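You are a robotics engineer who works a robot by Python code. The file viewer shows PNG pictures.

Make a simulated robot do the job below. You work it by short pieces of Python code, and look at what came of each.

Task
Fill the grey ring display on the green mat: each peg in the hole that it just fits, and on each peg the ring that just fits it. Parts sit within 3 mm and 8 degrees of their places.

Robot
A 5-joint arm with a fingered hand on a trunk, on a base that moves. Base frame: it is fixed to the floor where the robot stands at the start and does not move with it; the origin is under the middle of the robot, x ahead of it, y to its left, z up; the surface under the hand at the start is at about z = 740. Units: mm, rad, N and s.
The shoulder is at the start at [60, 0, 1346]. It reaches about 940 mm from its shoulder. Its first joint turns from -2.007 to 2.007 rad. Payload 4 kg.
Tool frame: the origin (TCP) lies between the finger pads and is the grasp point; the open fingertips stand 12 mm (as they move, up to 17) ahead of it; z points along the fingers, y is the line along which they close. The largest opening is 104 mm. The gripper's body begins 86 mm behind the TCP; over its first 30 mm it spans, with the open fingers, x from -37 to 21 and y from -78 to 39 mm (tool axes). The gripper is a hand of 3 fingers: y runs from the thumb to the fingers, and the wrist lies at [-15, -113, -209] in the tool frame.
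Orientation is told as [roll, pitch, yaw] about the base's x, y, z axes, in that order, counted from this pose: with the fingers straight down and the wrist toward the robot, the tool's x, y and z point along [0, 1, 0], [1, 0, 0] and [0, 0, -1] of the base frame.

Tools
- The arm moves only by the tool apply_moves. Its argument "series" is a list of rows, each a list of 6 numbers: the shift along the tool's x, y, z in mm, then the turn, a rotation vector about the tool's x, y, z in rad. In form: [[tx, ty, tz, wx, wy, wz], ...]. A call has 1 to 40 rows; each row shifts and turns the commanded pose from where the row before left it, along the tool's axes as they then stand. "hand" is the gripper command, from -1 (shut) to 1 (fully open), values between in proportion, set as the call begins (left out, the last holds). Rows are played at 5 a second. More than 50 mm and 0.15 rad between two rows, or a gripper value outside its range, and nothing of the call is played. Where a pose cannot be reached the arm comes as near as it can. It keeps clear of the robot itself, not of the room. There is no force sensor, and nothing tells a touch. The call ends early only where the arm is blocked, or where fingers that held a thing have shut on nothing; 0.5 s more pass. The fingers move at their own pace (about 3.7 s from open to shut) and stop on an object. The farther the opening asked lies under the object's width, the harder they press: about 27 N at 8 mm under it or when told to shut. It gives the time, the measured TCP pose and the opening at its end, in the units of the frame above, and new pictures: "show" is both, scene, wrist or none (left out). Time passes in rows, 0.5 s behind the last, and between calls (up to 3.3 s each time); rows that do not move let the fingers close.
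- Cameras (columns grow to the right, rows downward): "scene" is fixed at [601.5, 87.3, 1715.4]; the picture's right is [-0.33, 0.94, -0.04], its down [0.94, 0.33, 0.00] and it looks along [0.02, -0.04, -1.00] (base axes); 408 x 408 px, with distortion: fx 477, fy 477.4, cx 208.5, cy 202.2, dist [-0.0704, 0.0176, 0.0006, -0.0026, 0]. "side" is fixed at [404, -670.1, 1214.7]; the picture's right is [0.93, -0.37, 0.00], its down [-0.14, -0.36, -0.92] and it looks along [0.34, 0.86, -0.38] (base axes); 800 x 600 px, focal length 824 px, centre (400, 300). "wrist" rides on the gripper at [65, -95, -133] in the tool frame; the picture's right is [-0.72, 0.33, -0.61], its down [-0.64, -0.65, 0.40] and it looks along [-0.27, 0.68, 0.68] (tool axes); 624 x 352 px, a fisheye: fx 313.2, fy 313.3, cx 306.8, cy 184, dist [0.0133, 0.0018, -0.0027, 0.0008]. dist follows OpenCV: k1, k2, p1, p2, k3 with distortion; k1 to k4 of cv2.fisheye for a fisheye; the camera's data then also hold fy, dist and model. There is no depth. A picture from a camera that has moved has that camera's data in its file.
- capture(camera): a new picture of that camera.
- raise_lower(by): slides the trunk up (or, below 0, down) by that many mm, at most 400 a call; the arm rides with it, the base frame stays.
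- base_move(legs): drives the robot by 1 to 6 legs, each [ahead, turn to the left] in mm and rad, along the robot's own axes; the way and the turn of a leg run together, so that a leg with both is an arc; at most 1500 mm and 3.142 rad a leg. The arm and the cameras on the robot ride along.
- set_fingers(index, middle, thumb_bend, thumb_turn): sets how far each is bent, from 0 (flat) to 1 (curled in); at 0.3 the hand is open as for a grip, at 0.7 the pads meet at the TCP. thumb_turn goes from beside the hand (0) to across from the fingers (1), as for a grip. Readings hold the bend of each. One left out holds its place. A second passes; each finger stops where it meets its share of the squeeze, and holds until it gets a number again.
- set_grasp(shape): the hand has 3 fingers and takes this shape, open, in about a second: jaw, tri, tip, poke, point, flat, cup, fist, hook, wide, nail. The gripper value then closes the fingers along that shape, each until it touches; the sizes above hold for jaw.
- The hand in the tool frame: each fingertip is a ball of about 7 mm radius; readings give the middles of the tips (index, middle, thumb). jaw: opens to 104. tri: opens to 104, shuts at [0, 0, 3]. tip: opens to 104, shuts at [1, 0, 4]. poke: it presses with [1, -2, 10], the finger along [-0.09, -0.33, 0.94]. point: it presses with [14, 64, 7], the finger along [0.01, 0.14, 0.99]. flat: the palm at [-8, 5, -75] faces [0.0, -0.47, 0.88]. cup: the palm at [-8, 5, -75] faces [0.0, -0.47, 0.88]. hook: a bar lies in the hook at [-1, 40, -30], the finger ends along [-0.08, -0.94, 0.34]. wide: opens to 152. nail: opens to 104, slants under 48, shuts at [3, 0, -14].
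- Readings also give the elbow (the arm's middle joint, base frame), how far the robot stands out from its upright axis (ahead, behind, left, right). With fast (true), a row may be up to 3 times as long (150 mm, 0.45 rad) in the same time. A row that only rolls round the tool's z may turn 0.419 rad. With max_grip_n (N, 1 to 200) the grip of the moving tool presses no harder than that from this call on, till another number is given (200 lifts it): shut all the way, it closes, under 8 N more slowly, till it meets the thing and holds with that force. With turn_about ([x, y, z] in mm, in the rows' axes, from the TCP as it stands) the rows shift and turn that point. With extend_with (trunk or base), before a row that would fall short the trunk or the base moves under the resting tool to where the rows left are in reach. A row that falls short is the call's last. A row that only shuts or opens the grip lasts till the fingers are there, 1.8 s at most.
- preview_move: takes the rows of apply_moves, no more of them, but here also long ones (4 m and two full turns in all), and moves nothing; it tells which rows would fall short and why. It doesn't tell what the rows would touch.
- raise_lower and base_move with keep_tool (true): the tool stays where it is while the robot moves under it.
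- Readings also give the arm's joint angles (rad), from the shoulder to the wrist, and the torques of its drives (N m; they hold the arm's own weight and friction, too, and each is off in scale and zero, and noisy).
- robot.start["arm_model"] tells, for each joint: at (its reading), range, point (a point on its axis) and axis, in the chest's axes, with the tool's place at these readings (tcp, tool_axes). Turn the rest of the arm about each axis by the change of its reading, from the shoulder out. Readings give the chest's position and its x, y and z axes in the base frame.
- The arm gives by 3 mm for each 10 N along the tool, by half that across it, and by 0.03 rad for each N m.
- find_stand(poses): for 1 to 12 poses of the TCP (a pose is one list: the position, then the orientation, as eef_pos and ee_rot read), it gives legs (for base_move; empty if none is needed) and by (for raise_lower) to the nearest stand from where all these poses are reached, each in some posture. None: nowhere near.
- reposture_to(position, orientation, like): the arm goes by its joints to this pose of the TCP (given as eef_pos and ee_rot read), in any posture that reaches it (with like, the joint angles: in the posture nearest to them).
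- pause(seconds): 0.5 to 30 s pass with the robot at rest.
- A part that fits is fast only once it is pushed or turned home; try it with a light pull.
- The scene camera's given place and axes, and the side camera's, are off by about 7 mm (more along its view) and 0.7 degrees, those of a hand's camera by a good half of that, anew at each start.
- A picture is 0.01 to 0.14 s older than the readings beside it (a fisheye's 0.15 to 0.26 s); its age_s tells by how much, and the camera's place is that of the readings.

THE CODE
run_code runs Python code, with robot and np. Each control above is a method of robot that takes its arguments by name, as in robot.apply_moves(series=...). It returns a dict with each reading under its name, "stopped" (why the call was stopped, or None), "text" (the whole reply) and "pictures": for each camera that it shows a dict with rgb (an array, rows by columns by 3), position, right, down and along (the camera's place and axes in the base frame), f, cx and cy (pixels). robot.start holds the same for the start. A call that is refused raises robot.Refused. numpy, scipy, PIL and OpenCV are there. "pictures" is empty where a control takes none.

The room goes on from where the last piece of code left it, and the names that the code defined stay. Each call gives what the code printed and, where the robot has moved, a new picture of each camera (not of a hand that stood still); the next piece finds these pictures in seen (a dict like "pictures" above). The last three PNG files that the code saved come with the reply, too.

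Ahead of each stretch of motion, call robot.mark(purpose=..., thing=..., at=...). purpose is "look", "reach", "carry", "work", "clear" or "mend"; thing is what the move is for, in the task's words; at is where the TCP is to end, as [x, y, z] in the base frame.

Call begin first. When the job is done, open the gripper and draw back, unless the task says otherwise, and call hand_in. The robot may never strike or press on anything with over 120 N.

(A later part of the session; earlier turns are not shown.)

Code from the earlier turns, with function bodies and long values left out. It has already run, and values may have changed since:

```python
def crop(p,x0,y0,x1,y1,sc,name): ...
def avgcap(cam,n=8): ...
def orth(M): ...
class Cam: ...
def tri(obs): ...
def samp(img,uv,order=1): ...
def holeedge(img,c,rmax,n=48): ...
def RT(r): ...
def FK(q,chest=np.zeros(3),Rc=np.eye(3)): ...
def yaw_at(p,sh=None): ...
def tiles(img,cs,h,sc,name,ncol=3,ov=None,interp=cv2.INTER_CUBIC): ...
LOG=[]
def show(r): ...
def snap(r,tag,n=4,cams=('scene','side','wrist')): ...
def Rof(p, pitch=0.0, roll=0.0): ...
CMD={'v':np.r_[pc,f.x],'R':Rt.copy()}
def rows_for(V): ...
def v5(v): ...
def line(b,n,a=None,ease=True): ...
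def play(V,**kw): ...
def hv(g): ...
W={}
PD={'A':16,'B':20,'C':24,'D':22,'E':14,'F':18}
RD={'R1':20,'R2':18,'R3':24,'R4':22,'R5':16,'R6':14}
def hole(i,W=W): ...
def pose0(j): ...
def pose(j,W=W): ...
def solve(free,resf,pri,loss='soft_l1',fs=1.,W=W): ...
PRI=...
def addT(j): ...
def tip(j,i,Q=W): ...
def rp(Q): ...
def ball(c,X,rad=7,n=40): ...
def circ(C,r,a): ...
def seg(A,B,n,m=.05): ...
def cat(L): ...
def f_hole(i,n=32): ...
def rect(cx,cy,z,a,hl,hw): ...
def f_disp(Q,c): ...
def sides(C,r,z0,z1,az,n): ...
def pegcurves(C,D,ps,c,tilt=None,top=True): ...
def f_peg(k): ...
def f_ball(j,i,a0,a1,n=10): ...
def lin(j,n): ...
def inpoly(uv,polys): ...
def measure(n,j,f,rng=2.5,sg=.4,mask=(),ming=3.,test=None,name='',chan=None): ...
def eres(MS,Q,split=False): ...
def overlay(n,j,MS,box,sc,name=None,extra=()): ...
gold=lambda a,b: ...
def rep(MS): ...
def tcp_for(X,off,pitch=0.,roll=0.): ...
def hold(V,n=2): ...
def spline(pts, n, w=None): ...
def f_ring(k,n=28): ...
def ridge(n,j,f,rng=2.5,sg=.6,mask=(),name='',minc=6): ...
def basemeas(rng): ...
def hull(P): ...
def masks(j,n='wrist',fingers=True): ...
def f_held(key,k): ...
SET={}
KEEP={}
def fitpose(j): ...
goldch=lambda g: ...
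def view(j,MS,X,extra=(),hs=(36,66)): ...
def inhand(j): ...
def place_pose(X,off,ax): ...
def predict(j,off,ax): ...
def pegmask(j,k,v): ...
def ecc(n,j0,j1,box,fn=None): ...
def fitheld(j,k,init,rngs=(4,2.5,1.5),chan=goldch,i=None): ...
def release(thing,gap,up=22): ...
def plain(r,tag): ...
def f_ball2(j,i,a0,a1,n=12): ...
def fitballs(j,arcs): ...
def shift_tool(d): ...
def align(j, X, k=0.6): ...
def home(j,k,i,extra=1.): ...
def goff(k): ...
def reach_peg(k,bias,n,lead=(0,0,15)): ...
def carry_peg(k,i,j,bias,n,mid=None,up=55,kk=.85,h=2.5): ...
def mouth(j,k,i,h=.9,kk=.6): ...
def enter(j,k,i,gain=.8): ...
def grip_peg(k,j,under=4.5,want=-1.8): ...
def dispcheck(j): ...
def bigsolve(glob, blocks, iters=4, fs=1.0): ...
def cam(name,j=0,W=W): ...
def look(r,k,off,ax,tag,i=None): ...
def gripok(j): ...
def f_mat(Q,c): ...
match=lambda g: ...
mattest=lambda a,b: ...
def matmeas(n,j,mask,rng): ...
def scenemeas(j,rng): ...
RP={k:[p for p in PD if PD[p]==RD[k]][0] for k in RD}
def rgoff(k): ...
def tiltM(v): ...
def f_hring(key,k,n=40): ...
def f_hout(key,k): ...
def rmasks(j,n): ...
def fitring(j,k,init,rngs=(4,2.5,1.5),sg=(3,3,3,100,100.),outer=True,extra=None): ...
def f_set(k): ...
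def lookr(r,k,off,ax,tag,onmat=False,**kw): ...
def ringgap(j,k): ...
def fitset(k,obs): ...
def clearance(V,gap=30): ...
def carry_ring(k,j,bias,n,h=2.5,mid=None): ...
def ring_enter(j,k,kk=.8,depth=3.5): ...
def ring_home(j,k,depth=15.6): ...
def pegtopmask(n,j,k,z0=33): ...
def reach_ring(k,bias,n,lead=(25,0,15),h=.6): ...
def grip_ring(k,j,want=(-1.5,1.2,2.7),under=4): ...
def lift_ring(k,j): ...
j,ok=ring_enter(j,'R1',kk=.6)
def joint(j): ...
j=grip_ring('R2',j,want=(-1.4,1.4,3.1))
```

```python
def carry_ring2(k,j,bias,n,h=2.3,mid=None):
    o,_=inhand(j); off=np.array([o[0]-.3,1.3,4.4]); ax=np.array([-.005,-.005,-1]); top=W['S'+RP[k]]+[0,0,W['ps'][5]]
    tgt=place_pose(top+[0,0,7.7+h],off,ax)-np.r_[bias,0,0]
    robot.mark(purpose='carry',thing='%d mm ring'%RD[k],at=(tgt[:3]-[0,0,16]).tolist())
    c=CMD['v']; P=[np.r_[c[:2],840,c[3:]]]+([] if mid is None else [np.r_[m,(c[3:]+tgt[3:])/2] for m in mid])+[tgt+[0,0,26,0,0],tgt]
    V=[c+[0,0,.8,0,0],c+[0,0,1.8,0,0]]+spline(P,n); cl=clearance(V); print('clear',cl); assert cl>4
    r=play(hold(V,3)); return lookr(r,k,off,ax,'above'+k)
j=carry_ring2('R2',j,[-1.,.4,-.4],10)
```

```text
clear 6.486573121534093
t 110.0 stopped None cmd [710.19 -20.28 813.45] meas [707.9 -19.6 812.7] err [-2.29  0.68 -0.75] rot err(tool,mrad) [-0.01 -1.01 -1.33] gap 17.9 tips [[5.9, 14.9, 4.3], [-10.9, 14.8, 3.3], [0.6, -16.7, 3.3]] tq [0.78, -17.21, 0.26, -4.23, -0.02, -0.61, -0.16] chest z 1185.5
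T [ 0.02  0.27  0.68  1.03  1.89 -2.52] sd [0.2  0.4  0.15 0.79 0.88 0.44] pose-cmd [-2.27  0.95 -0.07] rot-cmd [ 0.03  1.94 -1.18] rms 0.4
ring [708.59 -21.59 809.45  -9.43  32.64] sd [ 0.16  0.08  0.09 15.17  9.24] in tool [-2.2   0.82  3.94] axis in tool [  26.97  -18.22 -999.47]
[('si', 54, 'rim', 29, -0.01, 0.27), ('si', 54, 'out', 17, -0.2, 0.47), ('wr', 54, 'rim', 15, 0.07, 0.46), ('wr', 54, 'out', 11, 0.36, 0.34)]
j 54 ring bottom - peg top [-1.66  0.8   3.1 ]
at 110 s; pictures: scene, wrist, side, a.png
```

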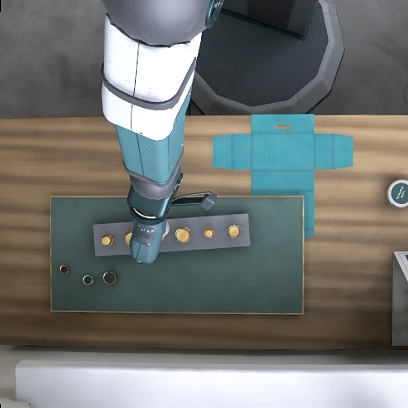

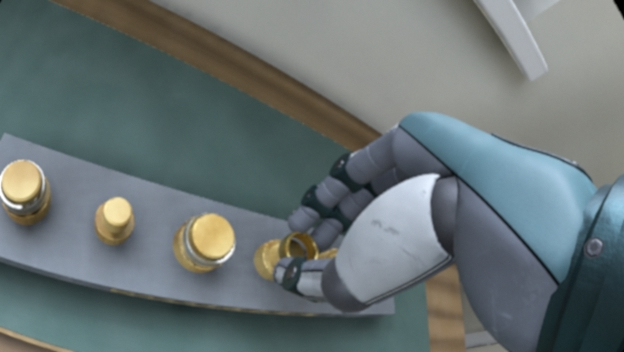

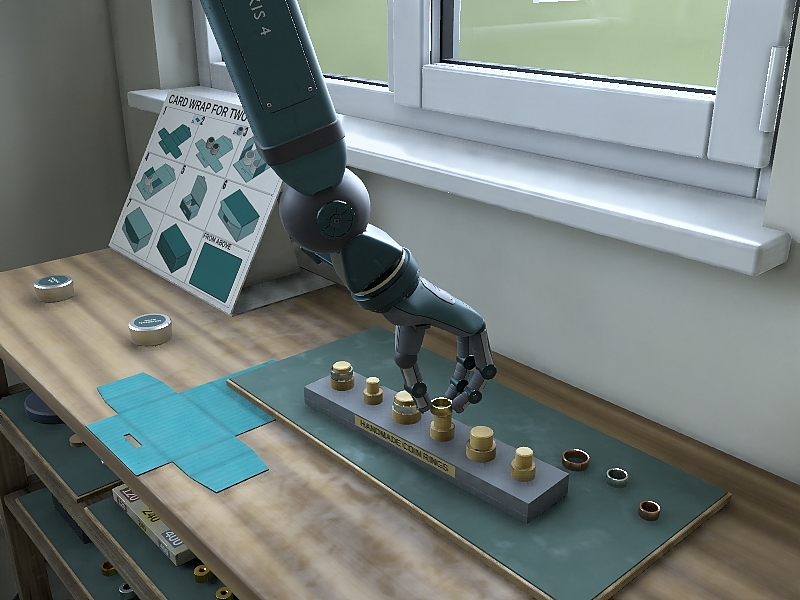

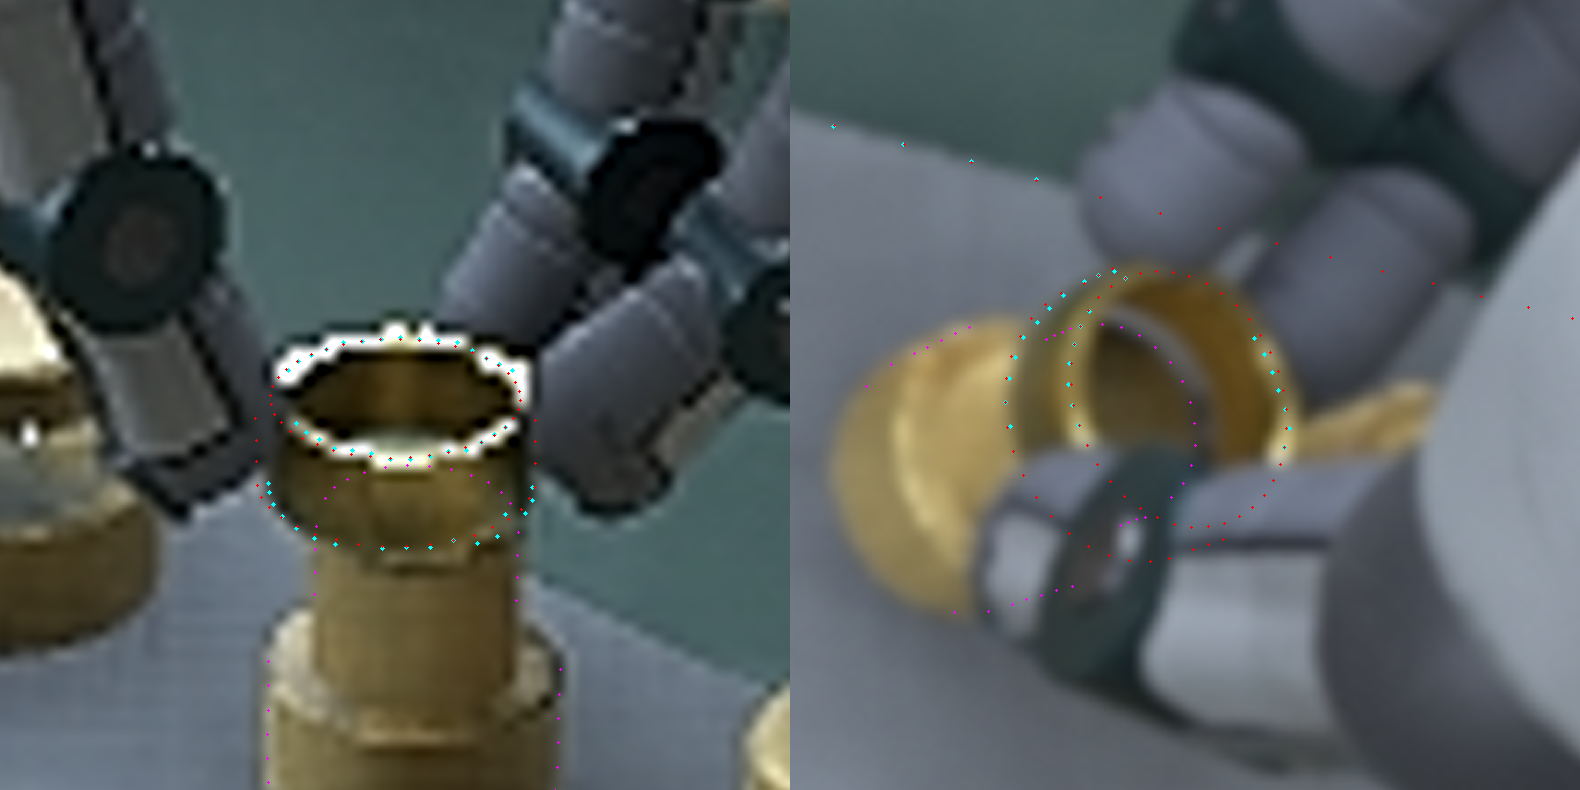

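```python
DONE={'C','B'}
def f_col(k):
    def f(Q,c):
        C=Q['S'+k]; v=c.pos-C; az=np.arctan2(v[1],v[0]); r1=PD[k]/2+Q['ps'][1]
        X,T=cat([circ(np.array([0,0,13.1]),r1,az+np.linspace(-1.4,1.4,16))]+sides(np.zeros(3),r1,14.5,21,az,3)); return X+C,T
    return f
_sm2=scenemeas
def scenemeas(j,rng):
    mk=masks(j)+([LOG[j]['heldmask']] if LOG[j].get('heldmask') is not None else []); MS=_sm2(j,rng); c=cam('wrist',j)
    for k in SET:
        if c.proj(W['S'+k]+[0,0,20])[0]>310: continue
        MS.append(measure('wrist',j,f_col(k),rng,sg=.6,mask=mk,test=gold,name='c'+k,ming=2,chan=goldch))
        if k not in DONE: MS.append(measure('wrist',j,f_set(k),rng,sg=.6,mask=mk,test=gold,name='s'+k,ming=2,chan=goldch))
    return [m for m in MS if m['ok'].sum()>2]
M1=fitpose(j); rep(M1); M2=fitring(j,'R2',W['P%d'%j]); print(ringgap(j,'R2'))
overlay('wrist',j,M1+M2,(0,120,350,340),4,'a.png');
```

```text
T [ 0.09  0.1   0.64  1.2   1.81 -2.7 ] sd [0.05 0.06 0.11 0.56 0.8  0.4 ] pose-cmd [-2.2   0.78 -0.12] rot-cmd [ 0.2   1.87 -1.36] rms 0.76
[('wr', 54, 'disp', 61, -0.0, 0.13), ('wr', 54, 'mat', 53, -0.0, 0.19), ('wr', 54, 'cE', 20, -0.68, 0.51), ('wr', 54, 'sE', 34, -0.48, 0.61), ('wr', 54, 'cB', 21, -0.38, 0.44), ('wr', 54, 'cF', 17, -0.02, 0.18), ('wr', 54, 'sF', 8, -0.3, 0.17), ('wr', 54, 'cC', 19, -0.01, 0.59)]
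ring [708.57 -21.7  809.52  -9.08  32.  ] sd [ 0.15  0.08  0.09 15.06  9.24] in tool [-2.14  0.73  3.82] axis in tool [  26.52  -17.78 -999.49]
[('si', 54, 'rim', 29, 0.0, 0.25), ('si', 54, 'out', 17, -0.13, 0.46), ('wr', 54, 'rim', 15, 0.04, 0.46), ('wr', 54, 'out', 11, 0.34, 0.35)]
[-1.68  0.69  3.17]
at 110 s; pictures: a.png
```

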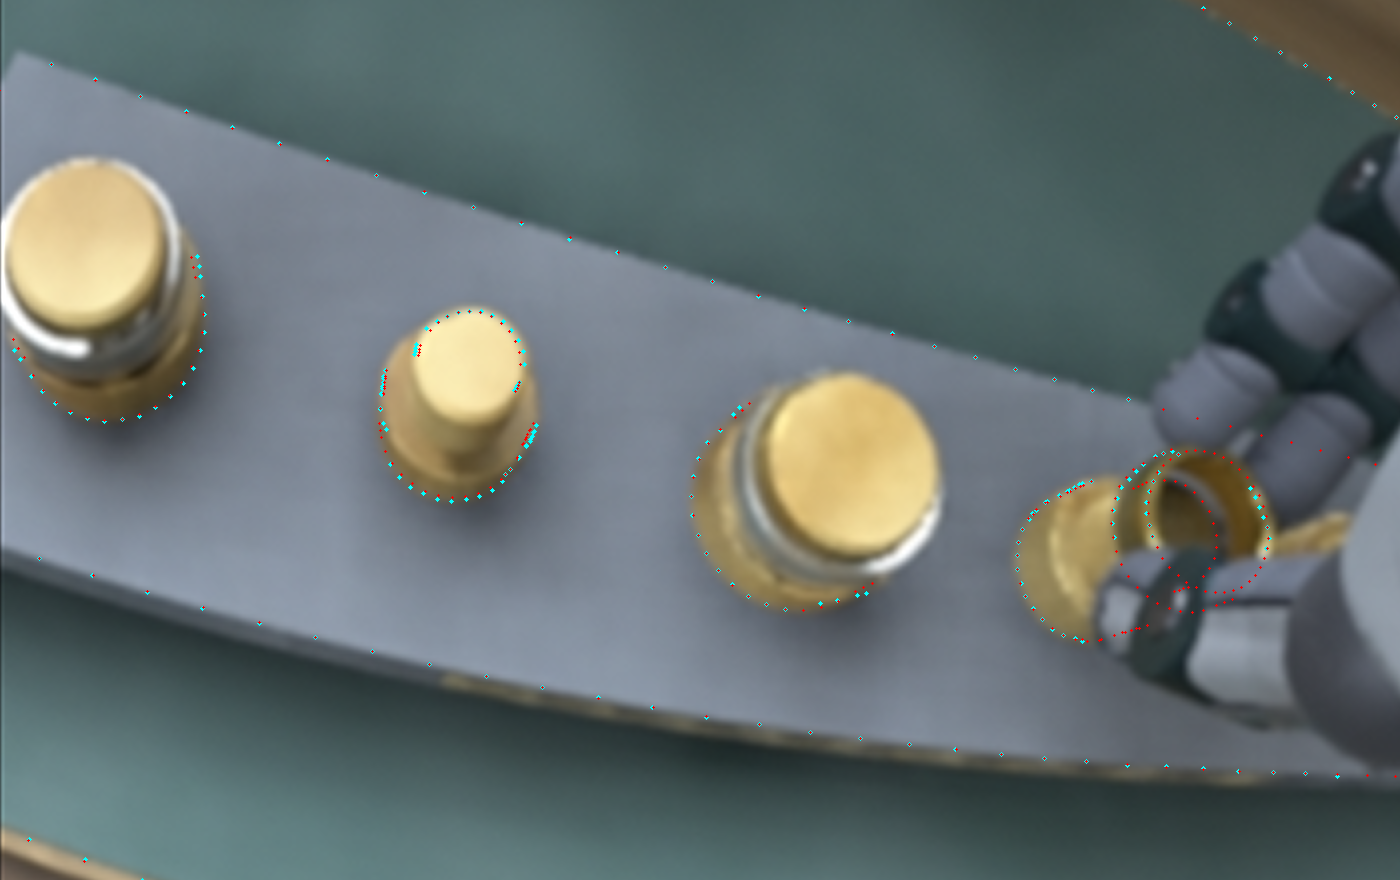

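```python
def ring_mouth(j,k,h=1.,kk=.6):
    off,ax=inhand(j); top=W['S'+RP[k]]+[0,0,W['ps'][5]]
    g=align(j,top+[0,0,7.7+h],kk); print(g-CMD['v'])
    r=play(hold([g],2)); return lookr(r,k,off,ax,'mouth'+k)
def ring_home(j,k,depth=15.):
    off,ax=inhand(j); d=ringgap(j,k)
    r=play(line(CMD['v']+np.r_[-.6*d[:2],-(depth+d[2]),0,0],4)); return lookr(r,k,off,ax,'home'+k,sg=(.1,.1,.3,5,5),extra=lambda n:[pegtopmask(n,len(LOG)-1,RP[k])])
def finish_ring(j,k):
    d=ringgap(j,k)
    if np.hypot(*d[:2])>.9: j=ring_mouth(j,k)
    d=ringgap(j,k)
    if np.hypot(*d[:2])>1.3: print('still off'); return j
    j,ok=ring_enter(j,k,kk=0); print(ok)
    if ok: j=ring_home(j,k)
    return j
j=finish_ring(j,'R2')
```

```text
[ 1.83 -0.99 -2.12  0.01  0.03]
t 111.0 stopped None cmd [712.02 -21.27 811.33] meas [709.5 -21.9 811.3] err [-2.52 -0.63 -0.03] rot err(tool,mrad) [ 0.52 -1.9  -3.26] gap 18.6 tips [[5.9, 14.9, 4.3], [-10.9, 14.8, 3.3], [0.6, -16.7, 3.3]] tq [0.58, -17.31, 0.41, -4.25, 0.05, -0.61, -0.16] chest z 1185.5
T [ 0.26  1.06 -0.16 -0.18  1.3  -1.03] sd [0.05 0.05 0.11 0.57 0.83 0.41] pose-cmd [-2.26  0.44 -0.2 ] rot-cmd [-1.99  1.94  2.27] rms 0.74
ring [709.89 -22.78 807.63  -6.2    6.23] sd [ 0.15  0.08  0.09 15.11  9.5 ] in tool [-1.97  0.34  3.48] axis in tool [  17.41  -19.98 -999.65]
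[('si', 55, 'rim', 29, 0.01, 0.22), ('si', 55, 'out', 17, -0.2, 0.37), ('wr', 55, 'rim', 17, 0.02, 0.76), ('wr', 55, 'out', 11, 0.37, 0.41)]
j 55 ring bottom - peg top [-0.38 -0.19  1.27]
[ 0.42  0.15  0.   -0.   -0.  ]
t 111.9 stopped None cmd [712.45 -21.13 806.56] meas [711.6 -20.7 806.7] err [-0.85  0.43  0.14] rot err(tool,mrad) [ 2.51 -1.89 -1.93] gap 18.1 tips [[5.9, 14.9, 4.3], [-10.9, 14.8, 3.3], [0.6, -16.7, 3.3]] tq [0.19, -17.57, 0.53, -4.1, 0.0, -0.69, -0.11] chest z 1185.5
T [ 0.1  -0.43  1.7  -0.77 -0.15 -0.46] sd [0.05 0.06 0.11 0.56 0.86 0.42] pose-cmd [-0.75 -0.01  1.84] rot-cmd [-2.42  2.48  1.52] rms 0.99
ring [711.92 -24.27 803.34 -16.68  12.78] sd [ 0.16  0.09  0.1  15.32 11.02] in tool [-3.16  0.55  5.01] axis in tool [  22.57  -31.47 -999.25]
[('si', 56, 'rim', 28, 0.04, 0.36), ('si', 56, 'out', 15, -0.6, 0.63), ('wr', 56, 'rim', 18, -0.11, 0.58), ('wr', 56, 'out', 10, 0.26, 0.43)]
j 56 ring bottom - peg top [ 1.73 -1.73 -3.01]
True
t 113.2 stopped None cmd [711.41 -20.09 794.57] meas [710.3 -19.7 796. ] err [-1.11  0.39  1.43] rot err(tool,mrad) [ 0.51 -2.89 -2.22] gap 18.3 tips [[6.0, 14.9, 4.0], [-10.9, 14.8, 3.3], [0.6, -16.7, 3.3]] tq [0.71, -16.32, 0.49, -3.57, 0.01, -0.5, -0.2] chest z 1185.6
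T [ 0.04 -0.27 -0.53  1.22  0.84 -1.38] sd [0.04 0.05 0.1  0.53 0.78 0.41] pose-cmd [-1.07  0.12  0.89] rot-cmd [-1.59  1.56  0.88] rms 0.84
ring [710.58 -23.07 791.46 -16.76  14.26] sd [0.1  0.09 0.19 4.98 4.97] in tool [-3.12  0.54  3.97] axis in tool [  24.97  -30.81 -999.21]
[('si', 57, 'rim', 11, 0.96, 0.24), ('si', 57, 'out', 17, 0.15, 0.51), ('wr', 57, 'out', 7, 1.74, 0.85)]
j 57 ring bottom - peg top [  0.39  -0.55 -14.9 ]
at 113 s; pictures: scene, wrist, side, a.png
```

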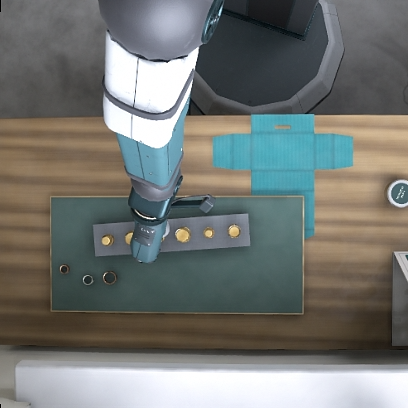

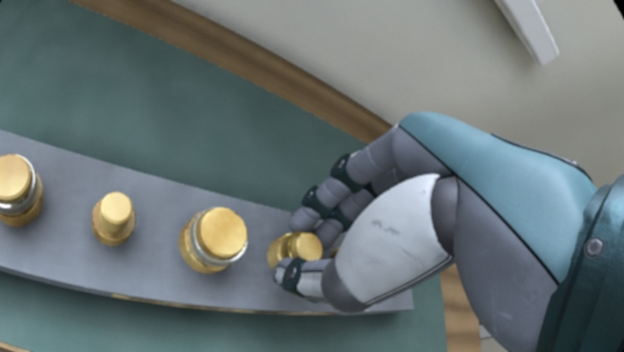

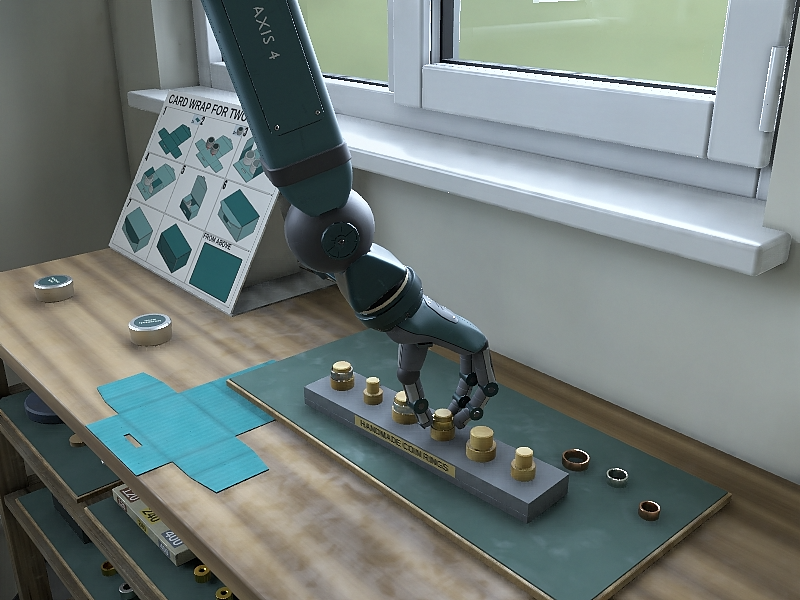

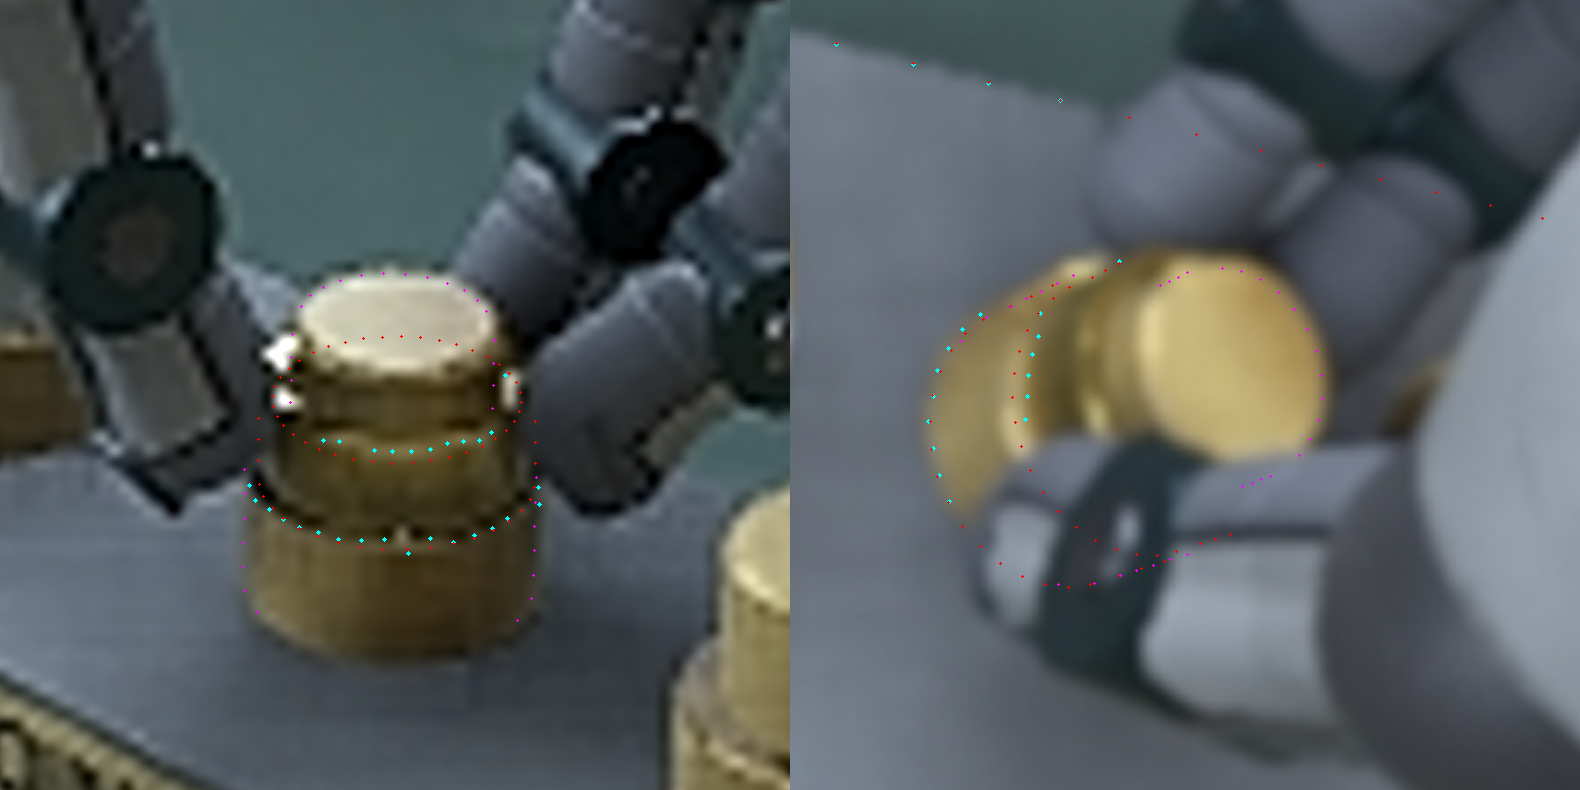

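```python
DONE.add('F')
def ring_enter(j,k,kk=.8,depth=3.5):
    off,ax=inhand(j); top=W['S'+RP[k]]+[0,0,W['ps'][5]]; d=ringgap(j,k); h=min(d[2],1.5)
    g=align(j,top+[0,0,7.7+h],kk); print(g-CMD['v'])
    r=play(hold([g,g+[0,0,-h-.6,0,0],g+[0,0,-h-depth,0,0]],2)); j2=lookr(r,k,off,ax,'on'+k)
    return j2,ringgap(j2,k)[2]<-1.8 and np.hypot(*W['P%d'%j2][3:])<90
release('18 mm ring',36,up=23)
j=reach_ring('R4',[-1.2,.4,-.5],9)
joint(j)
crop(LOG[j]['side'],320,345,560,495,6,'b.png')
```

```text
t 115.1 stopped None cmd [711.41 -20.09 817.57] meas [710.9 -20.5 817.6] err [-0.51 -0.41  0.03] rot err(tool,mrad) [ 2.5  -1.88 -1.19] gap 36.2 tips [[5.9, 25.5, 3.6], [-10.8, 25.0, 3.7], [0.0, -25.6, 3.4]] tq [0.35, -17.27, 0.56, -4.39, -0.07, -0.53, -0.07] chest z 1185.5
clear 6.0343818190158345
t 117.3 stopped None cmd [825.71 -87.92 764.6 ] meas [825.1 -87.8 764.7] err [-0.61  0.12  0.1 ] rot err(tool,mrad) [ 3.95 -2.01 -3.26] gap 36.2 tips [[5.9, 25.5, 3.6], [-10.8, 25.0, 3.7], [0.0, -25.6, 3.4]] tq [-0.06, -20.35, 0.33, -6.7, -0.01, -0.65, -0.09] chest z 1185.5
want [-2.   1.2  4.2]
T [-0.68  0.44  0.49  1.91 -0.66 -0.61] sd [0.17 0.36 0.2  0.95 1.78 0.57] pose-cmd [-1.29  0.56  0.58] rot-cmd [0.44 3.57 2.6 ] rms 0.75
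ring [825.18 -90.   759.48  -0.1   -2.  ] sd [0.08 0.06 0.08 2.83 2.79] in tool [-2.44  1.11  5.74] axis in tool [ -17.02   -3.43 -999.85]
[('si', 58, 'rim', 40, -0.09, 0.22), ('si', 58, 'out', 22, -0.01, 0.59), ('wr', 58, 'rim', 31, 0.07, 0.21), ('wr', 58, 'out', 12, 0.1, 0.59)]
j 58 ring bottom - peg top [ 94.99 -21.48 -47.24]
joint in tool [-2.46  1.13  5.78] [0.13 0.28 0.18]
at 117 s; pictures: scene, wrist, side, a.png, b.png
```

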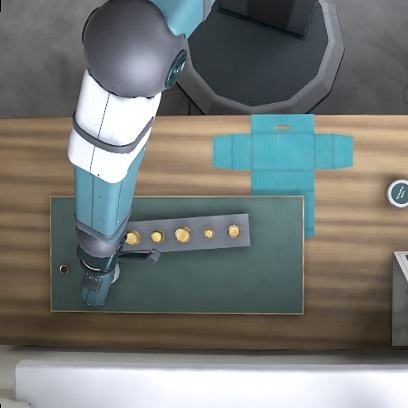

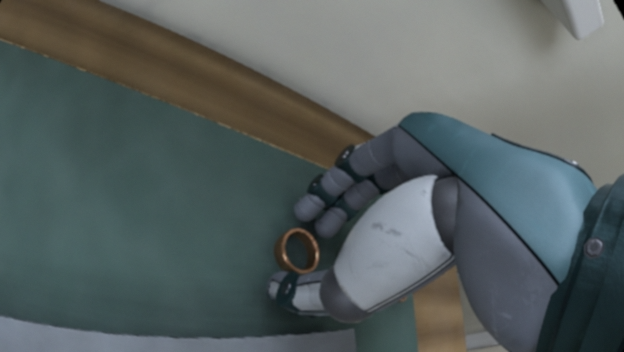

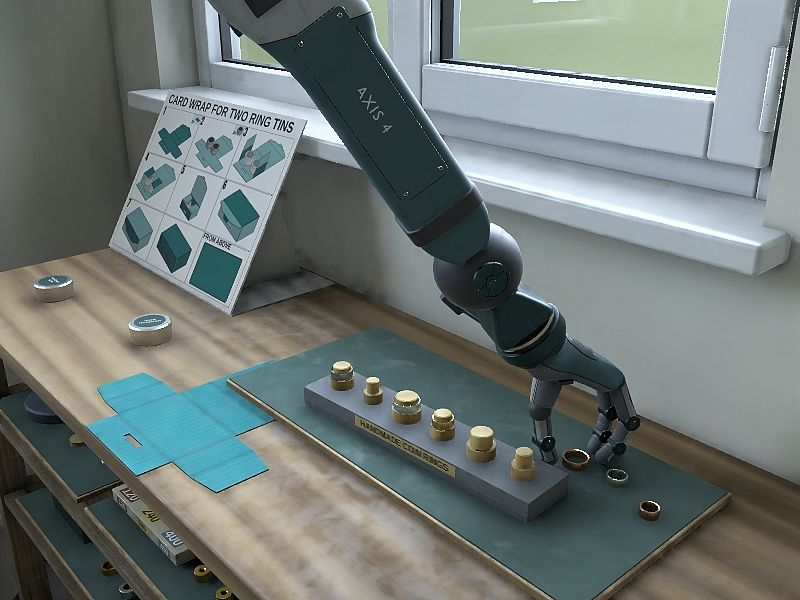

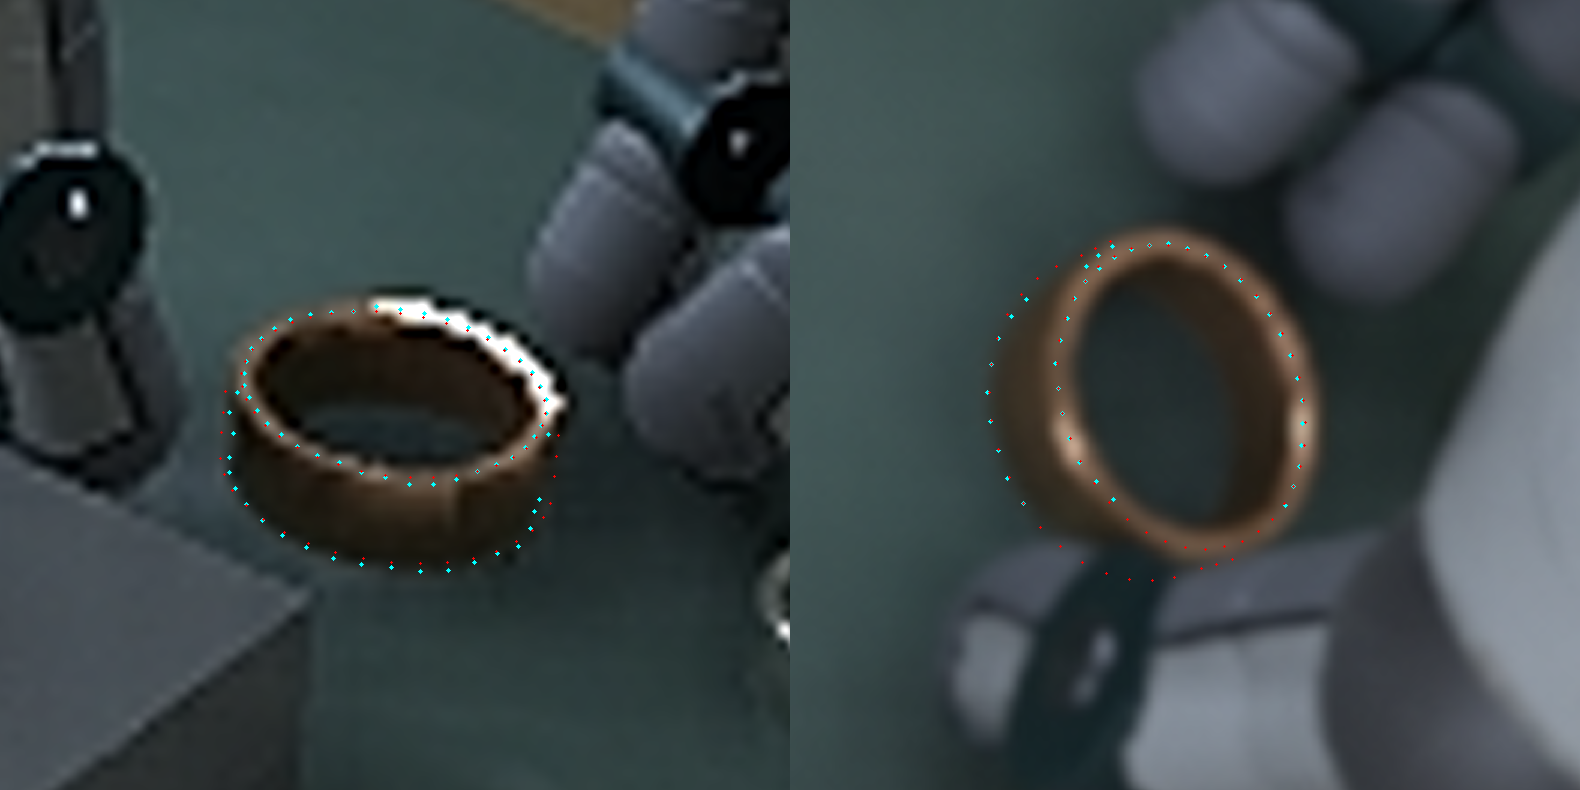

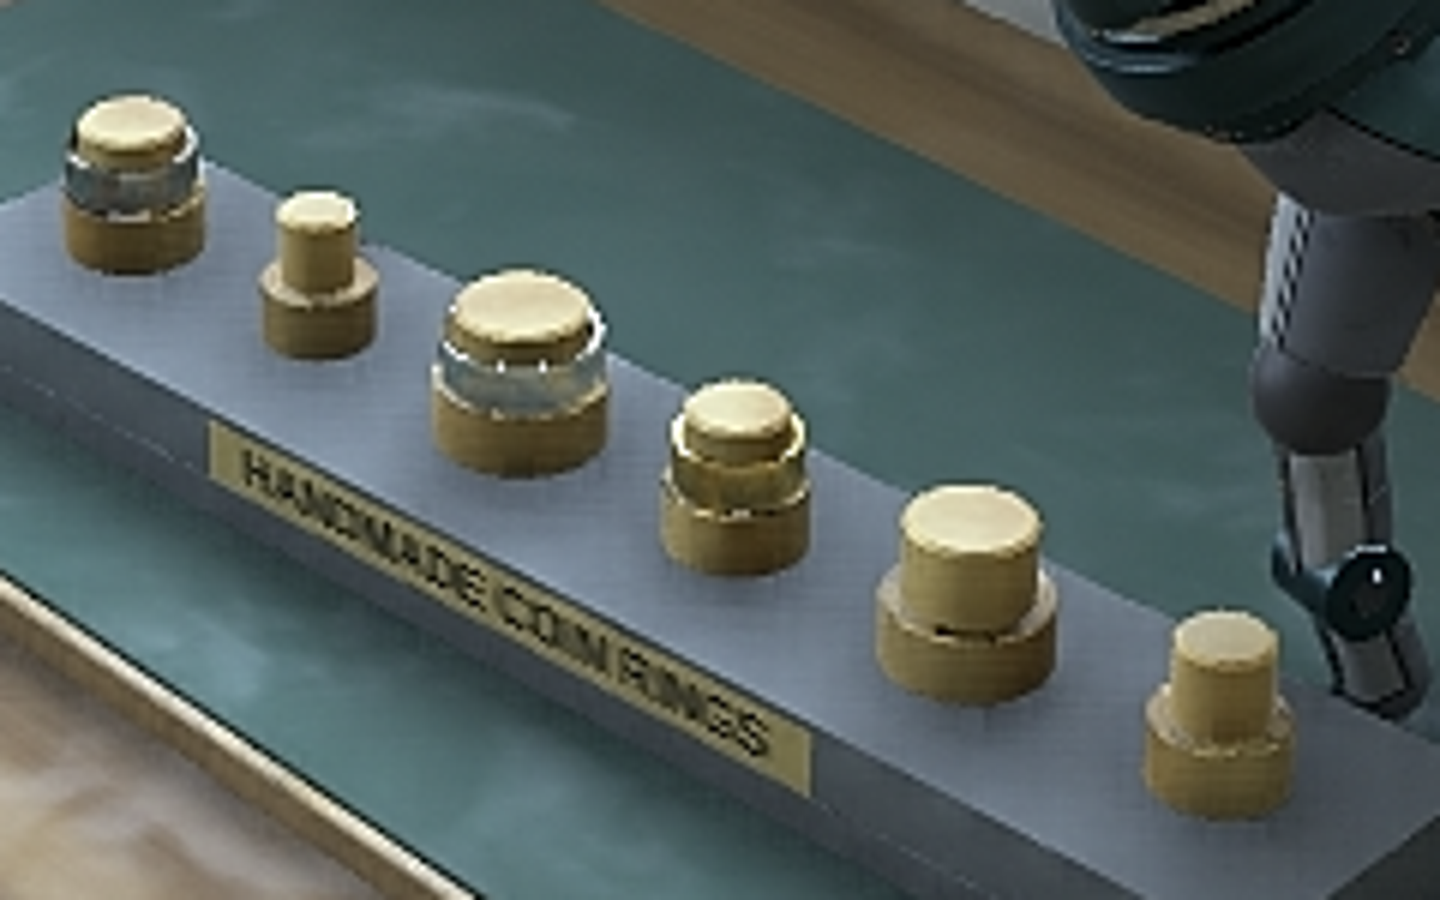

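```python
def ringok(j):
    o,a=inhand(j); return -4<o[0]<0.5 and o[2]<4.3 and np.hypot(*a[:2])<.08
j=grip_ring('R4',j,want=(-1.4,1.3,3.1))
if ringok(j): j=carry_ring2('R4',j,[-1.8,.6,0],9,h=1.9)
```

```text
t 118.8 stopped None cmd [825.4  -88.98 761.94] meas [823.7 -87.4 762.9] err [-1.7   1.58  0.96] rot err(tool,mrad) [ 3.95 -3.01 -2.89] gap 23.5 tips [[5.4, 17.8, 3.1], [-11.0, 18.7, 4.0], [0.0, -17.3, 1.5]] tq [0.37, -19.64, 0.32, -5.25, 0.0, -0.38, -0.17] chest z 1185.5
T [-0.13 -0.44  0.67 -0.26 -0.26 -0.62] sd [0.22 0.46 0.21 1.02 1.79 0.55] pose-cmd [-1.82  1.14  1.63] rot-cmd [-2.71  4.1   2.21] rms 0.62
ring [825.31 -90.76 759.24  -7.87 -10.56] sd [ 0.13  0.07  0.1  11.62  8.13] in tool [-2.59  2.12  4.37] axis in tool [ -29.71  -10.14 -999.51]
[('si', 59, 'rim', 29, -0.1, 0.35), ('si', 59, 'out', 16, -0.26, 0.26), ('wr', 59, 'rim', 22, -0.02, 0.29), ('wr', 59, 'out', 10, 0.33, 0.57)]
j 59 ring bottom - peg top [ 95.18 -22.17 -47.49]
at 119 s; pictures: scene, wrist, side, a.png
```

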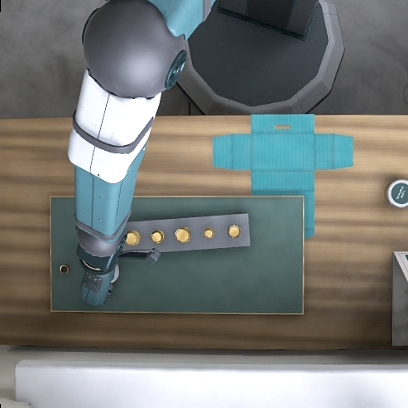

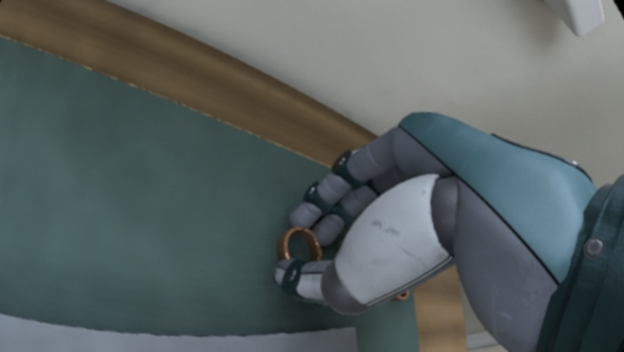

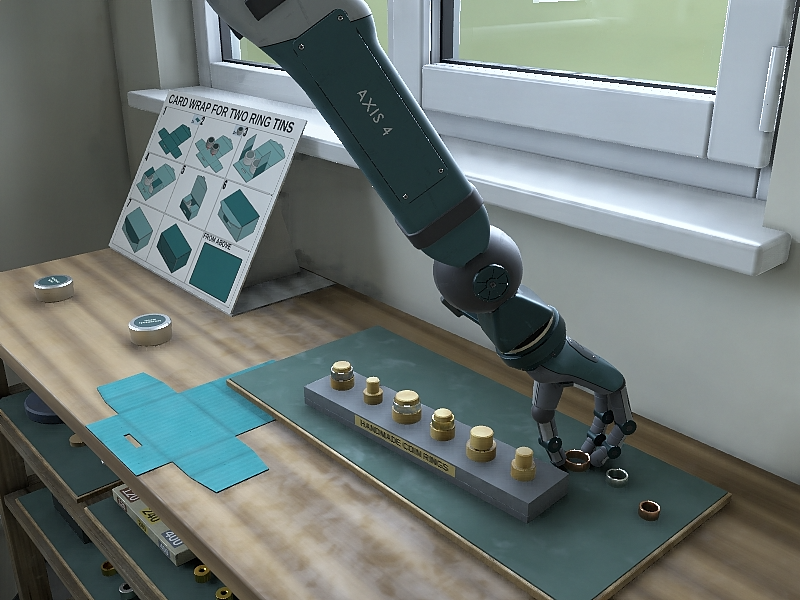

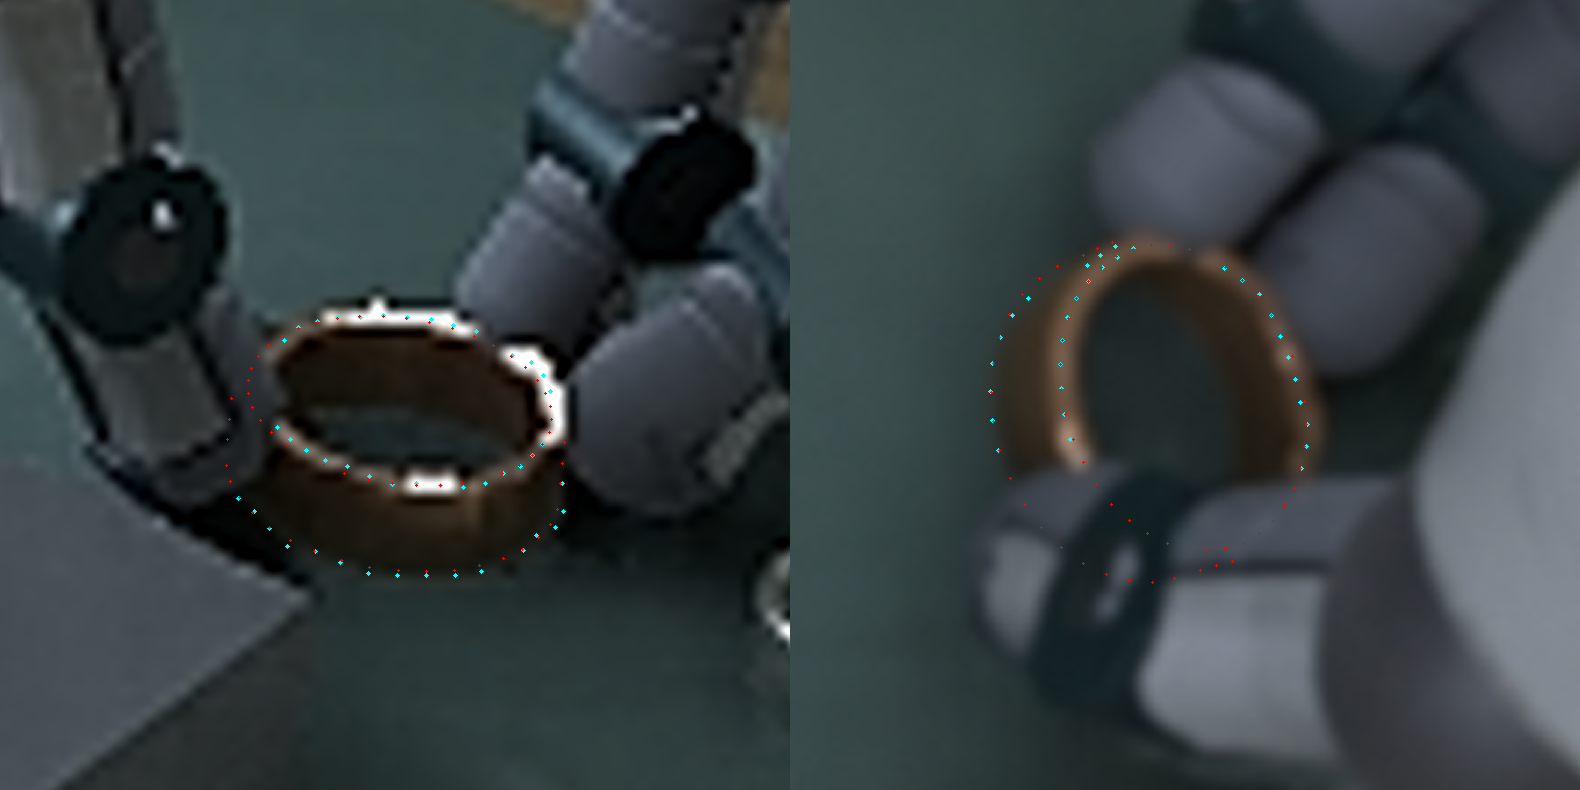

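```python
off,ax=inhand(j); robot.mark(purpose='carry',thing='22 mm ring',at=(hole(1)+[0,3,23]).tolist()); c=CMD['v']
r=play(hold([c+[0,0,z,0,0] for z in(.8,1.8,6,14)],2)); j=lookr(r,'R4',np.array([off[0],1.6,4.4]),ax,'liftR4')
o,a=inhand(j)
if o[2]<5.2 and np.hypot(*a[:2])<.08:
    W['P%d'%j][3:]*=.4; j=carry_ring('R4',j,[-1.9,.9,.4],8,h=2.3)
```

```text
t 120.1 stopped None cmd [825.4  -88.98 775.94] meas [823.8 -88.9 775.3] err [-1.6   0.08 -0.64] rot err(tool,mrad) [ 3.95 -3.01 -2.89] gap 22.8 tips [[5.9, 16.9, 4.1], [-11.7, 18.3, 3.2], [0.0, -17.8, 1.8]] tq [0.32, -20.05, 0.86, -6.08, -0.04, -0.58, -0.18] chest z 1185.5
T [ 0.13  0.49  0.71  1.13 -0.73  0.12] sd [0.14 0.33 0.21 1.   1.81 0.63] pose-cmd [-1.47  0.57  0.07] rot-cmd [-1.32  3.62  2.95] rms 0.66
ring [824.65 -90.8  772.13 -12.18 -46.64] sd [ 0.12  0.07  0.09 10.66  7.5 ] in tool [-2.21  1.04  3.92] axis in tool [ -64.56   -9.45 -997.87]
[('si', 60, 'rim', 32, -0.09, 0.35), ('si', 60, 'out', 17, 0.01, 0.35), ('wr', 60, 'rim', 21, -0.02, 0.16), ('wr', 60, 'out', 12, 0.67, 0.58)]
j 60 ring bottom - peg top [ 94.55 -21.93 -34.59]
clear 8.688014961014233
t 122.8 stopped None cmd [731.29 -66.98 812.47] meas [730.7 -66.4 812.1] err [-0.59  0.58 -0.37] rot err(tool,mrad) [ 2.02 -3.11 -3.86] gap 21.5 tips [[6.1, 17.8, 4.1], [-11.7, 18.3, 3.2], [0.8, -17.7, 2.5]] tq [0.85, -18.09, 0.8, -4.75, -0.03, -0.63, -0.15] chest z 1185.5
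T [-0.4   0.01  0.3   0.82  1.07 -1.5 ] sd [0.07 0.07 0.12 0.73 0.86 0.53] pose-cmd [-0.99  0.6  -0.07] rot-cmd [-2.06  3.5   2.31] rms 0.76
ring [730.95 -68.93 808.11  -0.46   0.87] sd [ 0.11  0.07  0.09 11.41  7.82] in tool [-2.31  0.91  4.38] axis in tool [ -37.44   -9.67 -999.25]
[('si', 61, 'rim', 31, 0.05, 0.33), ('si', 61, 'out', 17, -0.09, 0.52), ('wr', 61, 'rim', 22, 0.07, 0.24), ('wr', 61, 'out', 11, 0.34, 0.34)]
j 61 ring bottom - peg top [ 0.77 -0.42  1.38]
at 123 s; pictures: scene, wrist, side, a.png
```

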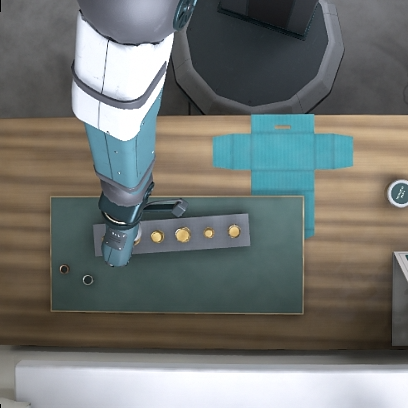

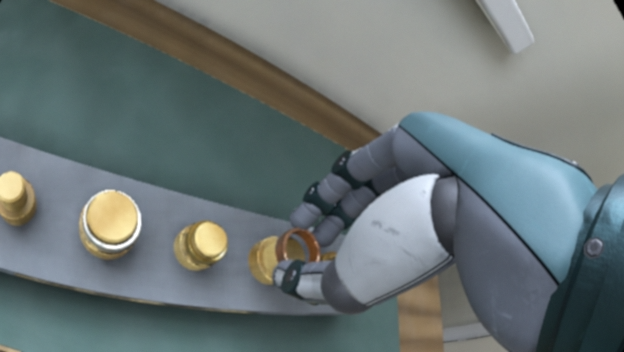

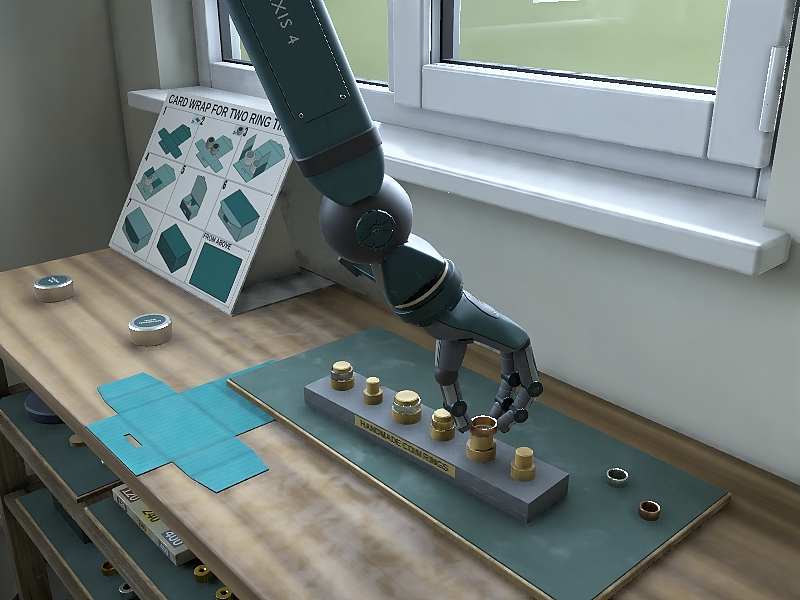

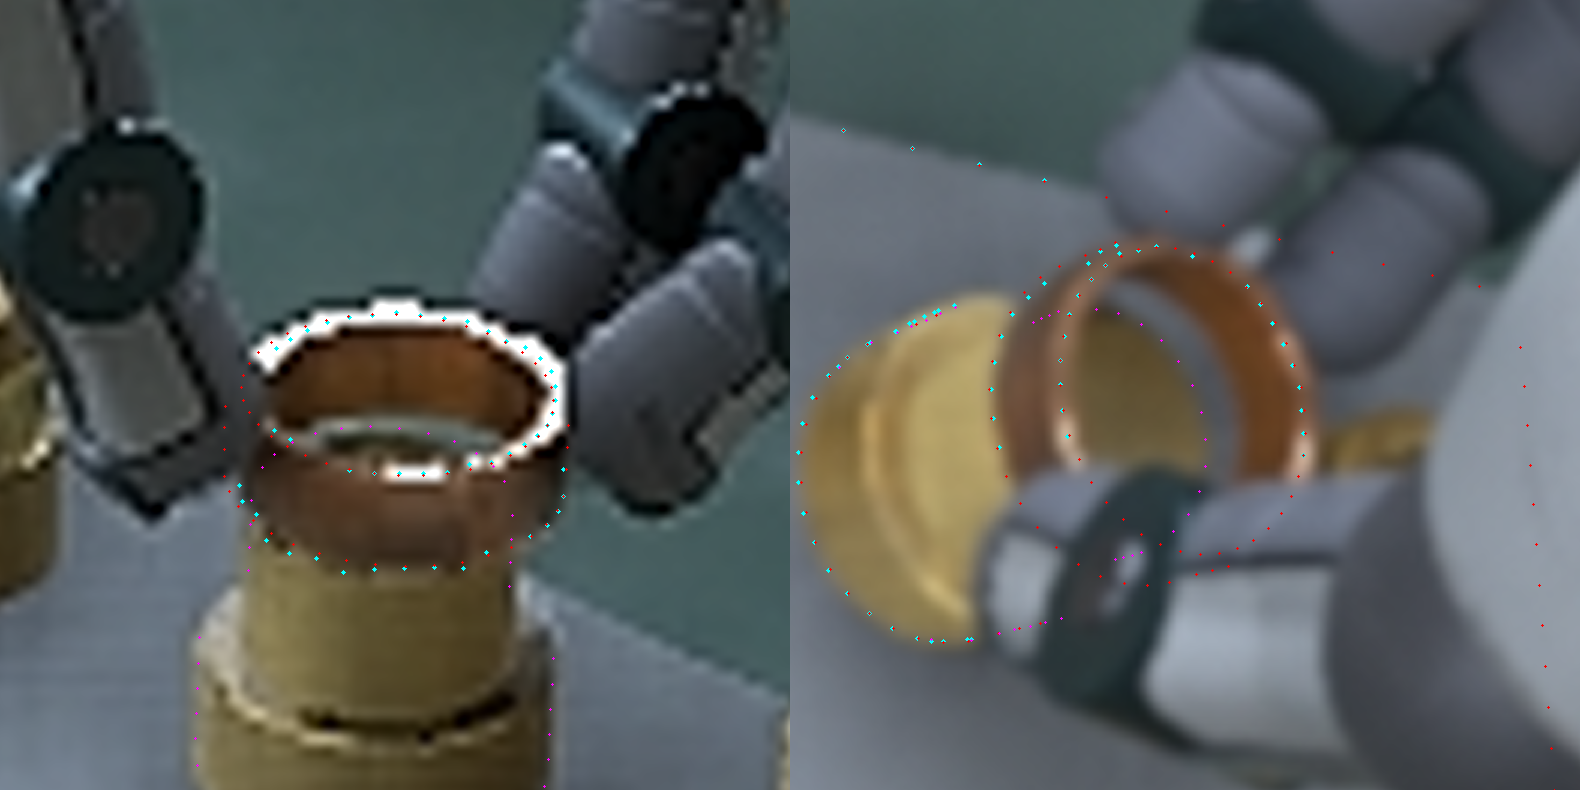

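```python
j=finish_ring(j,'R4')
```

```text
[-0.76  0.42  0.   -0.    0.  ]
t 124.1 stopped None cmd [730.52 -66.57 807.58] meas [729.6 -67.4 806.5] err [-0.92 -0.83 -1.08] rot err(tool,mrad) [ 2.04 -3.11 -3.33] gap 22.1 tips [[6.1, 16.8, 3.8], [-11.3, 16.7, 3.0], [0.8, -17.7, 2.5]] tq [0.63, -18.34, 0.41, -4.21, -0.02, -0.57, -0.17] chest z 1185.5
T [-0.42  0.85  0.82  0.53  1.64 -1.87] sd [0.07 0.08 0.12 0.77 0.85 0.57] pose-cmd [-1.34  0.02 -0.26] rot-cmd [-2.35  4.07  1.41] rms 0.87
ring [727.57 -69.33 802.17 100.3   46.22] sd [ 0.32  0.19  0.19 36.04 23.53] in tool [-2.72 -1.31  5.27] axis in tool [  16.29   86.04 -996.16]
[('si', 62, 'rim', 9, 0.04, 0.43), ('si', 62, 'out', 13, -0.03, 0.36), ('wr', 62, 'rim', 8, 0.04, 0.46), ('wr', 62, 'out', 9, -0.05, 1.05)]
j 62 ring bottom - peg top [-3.39 -1.18 -4.51]
False
at 124 s; pictures: scene, wrist, side, a.png
```

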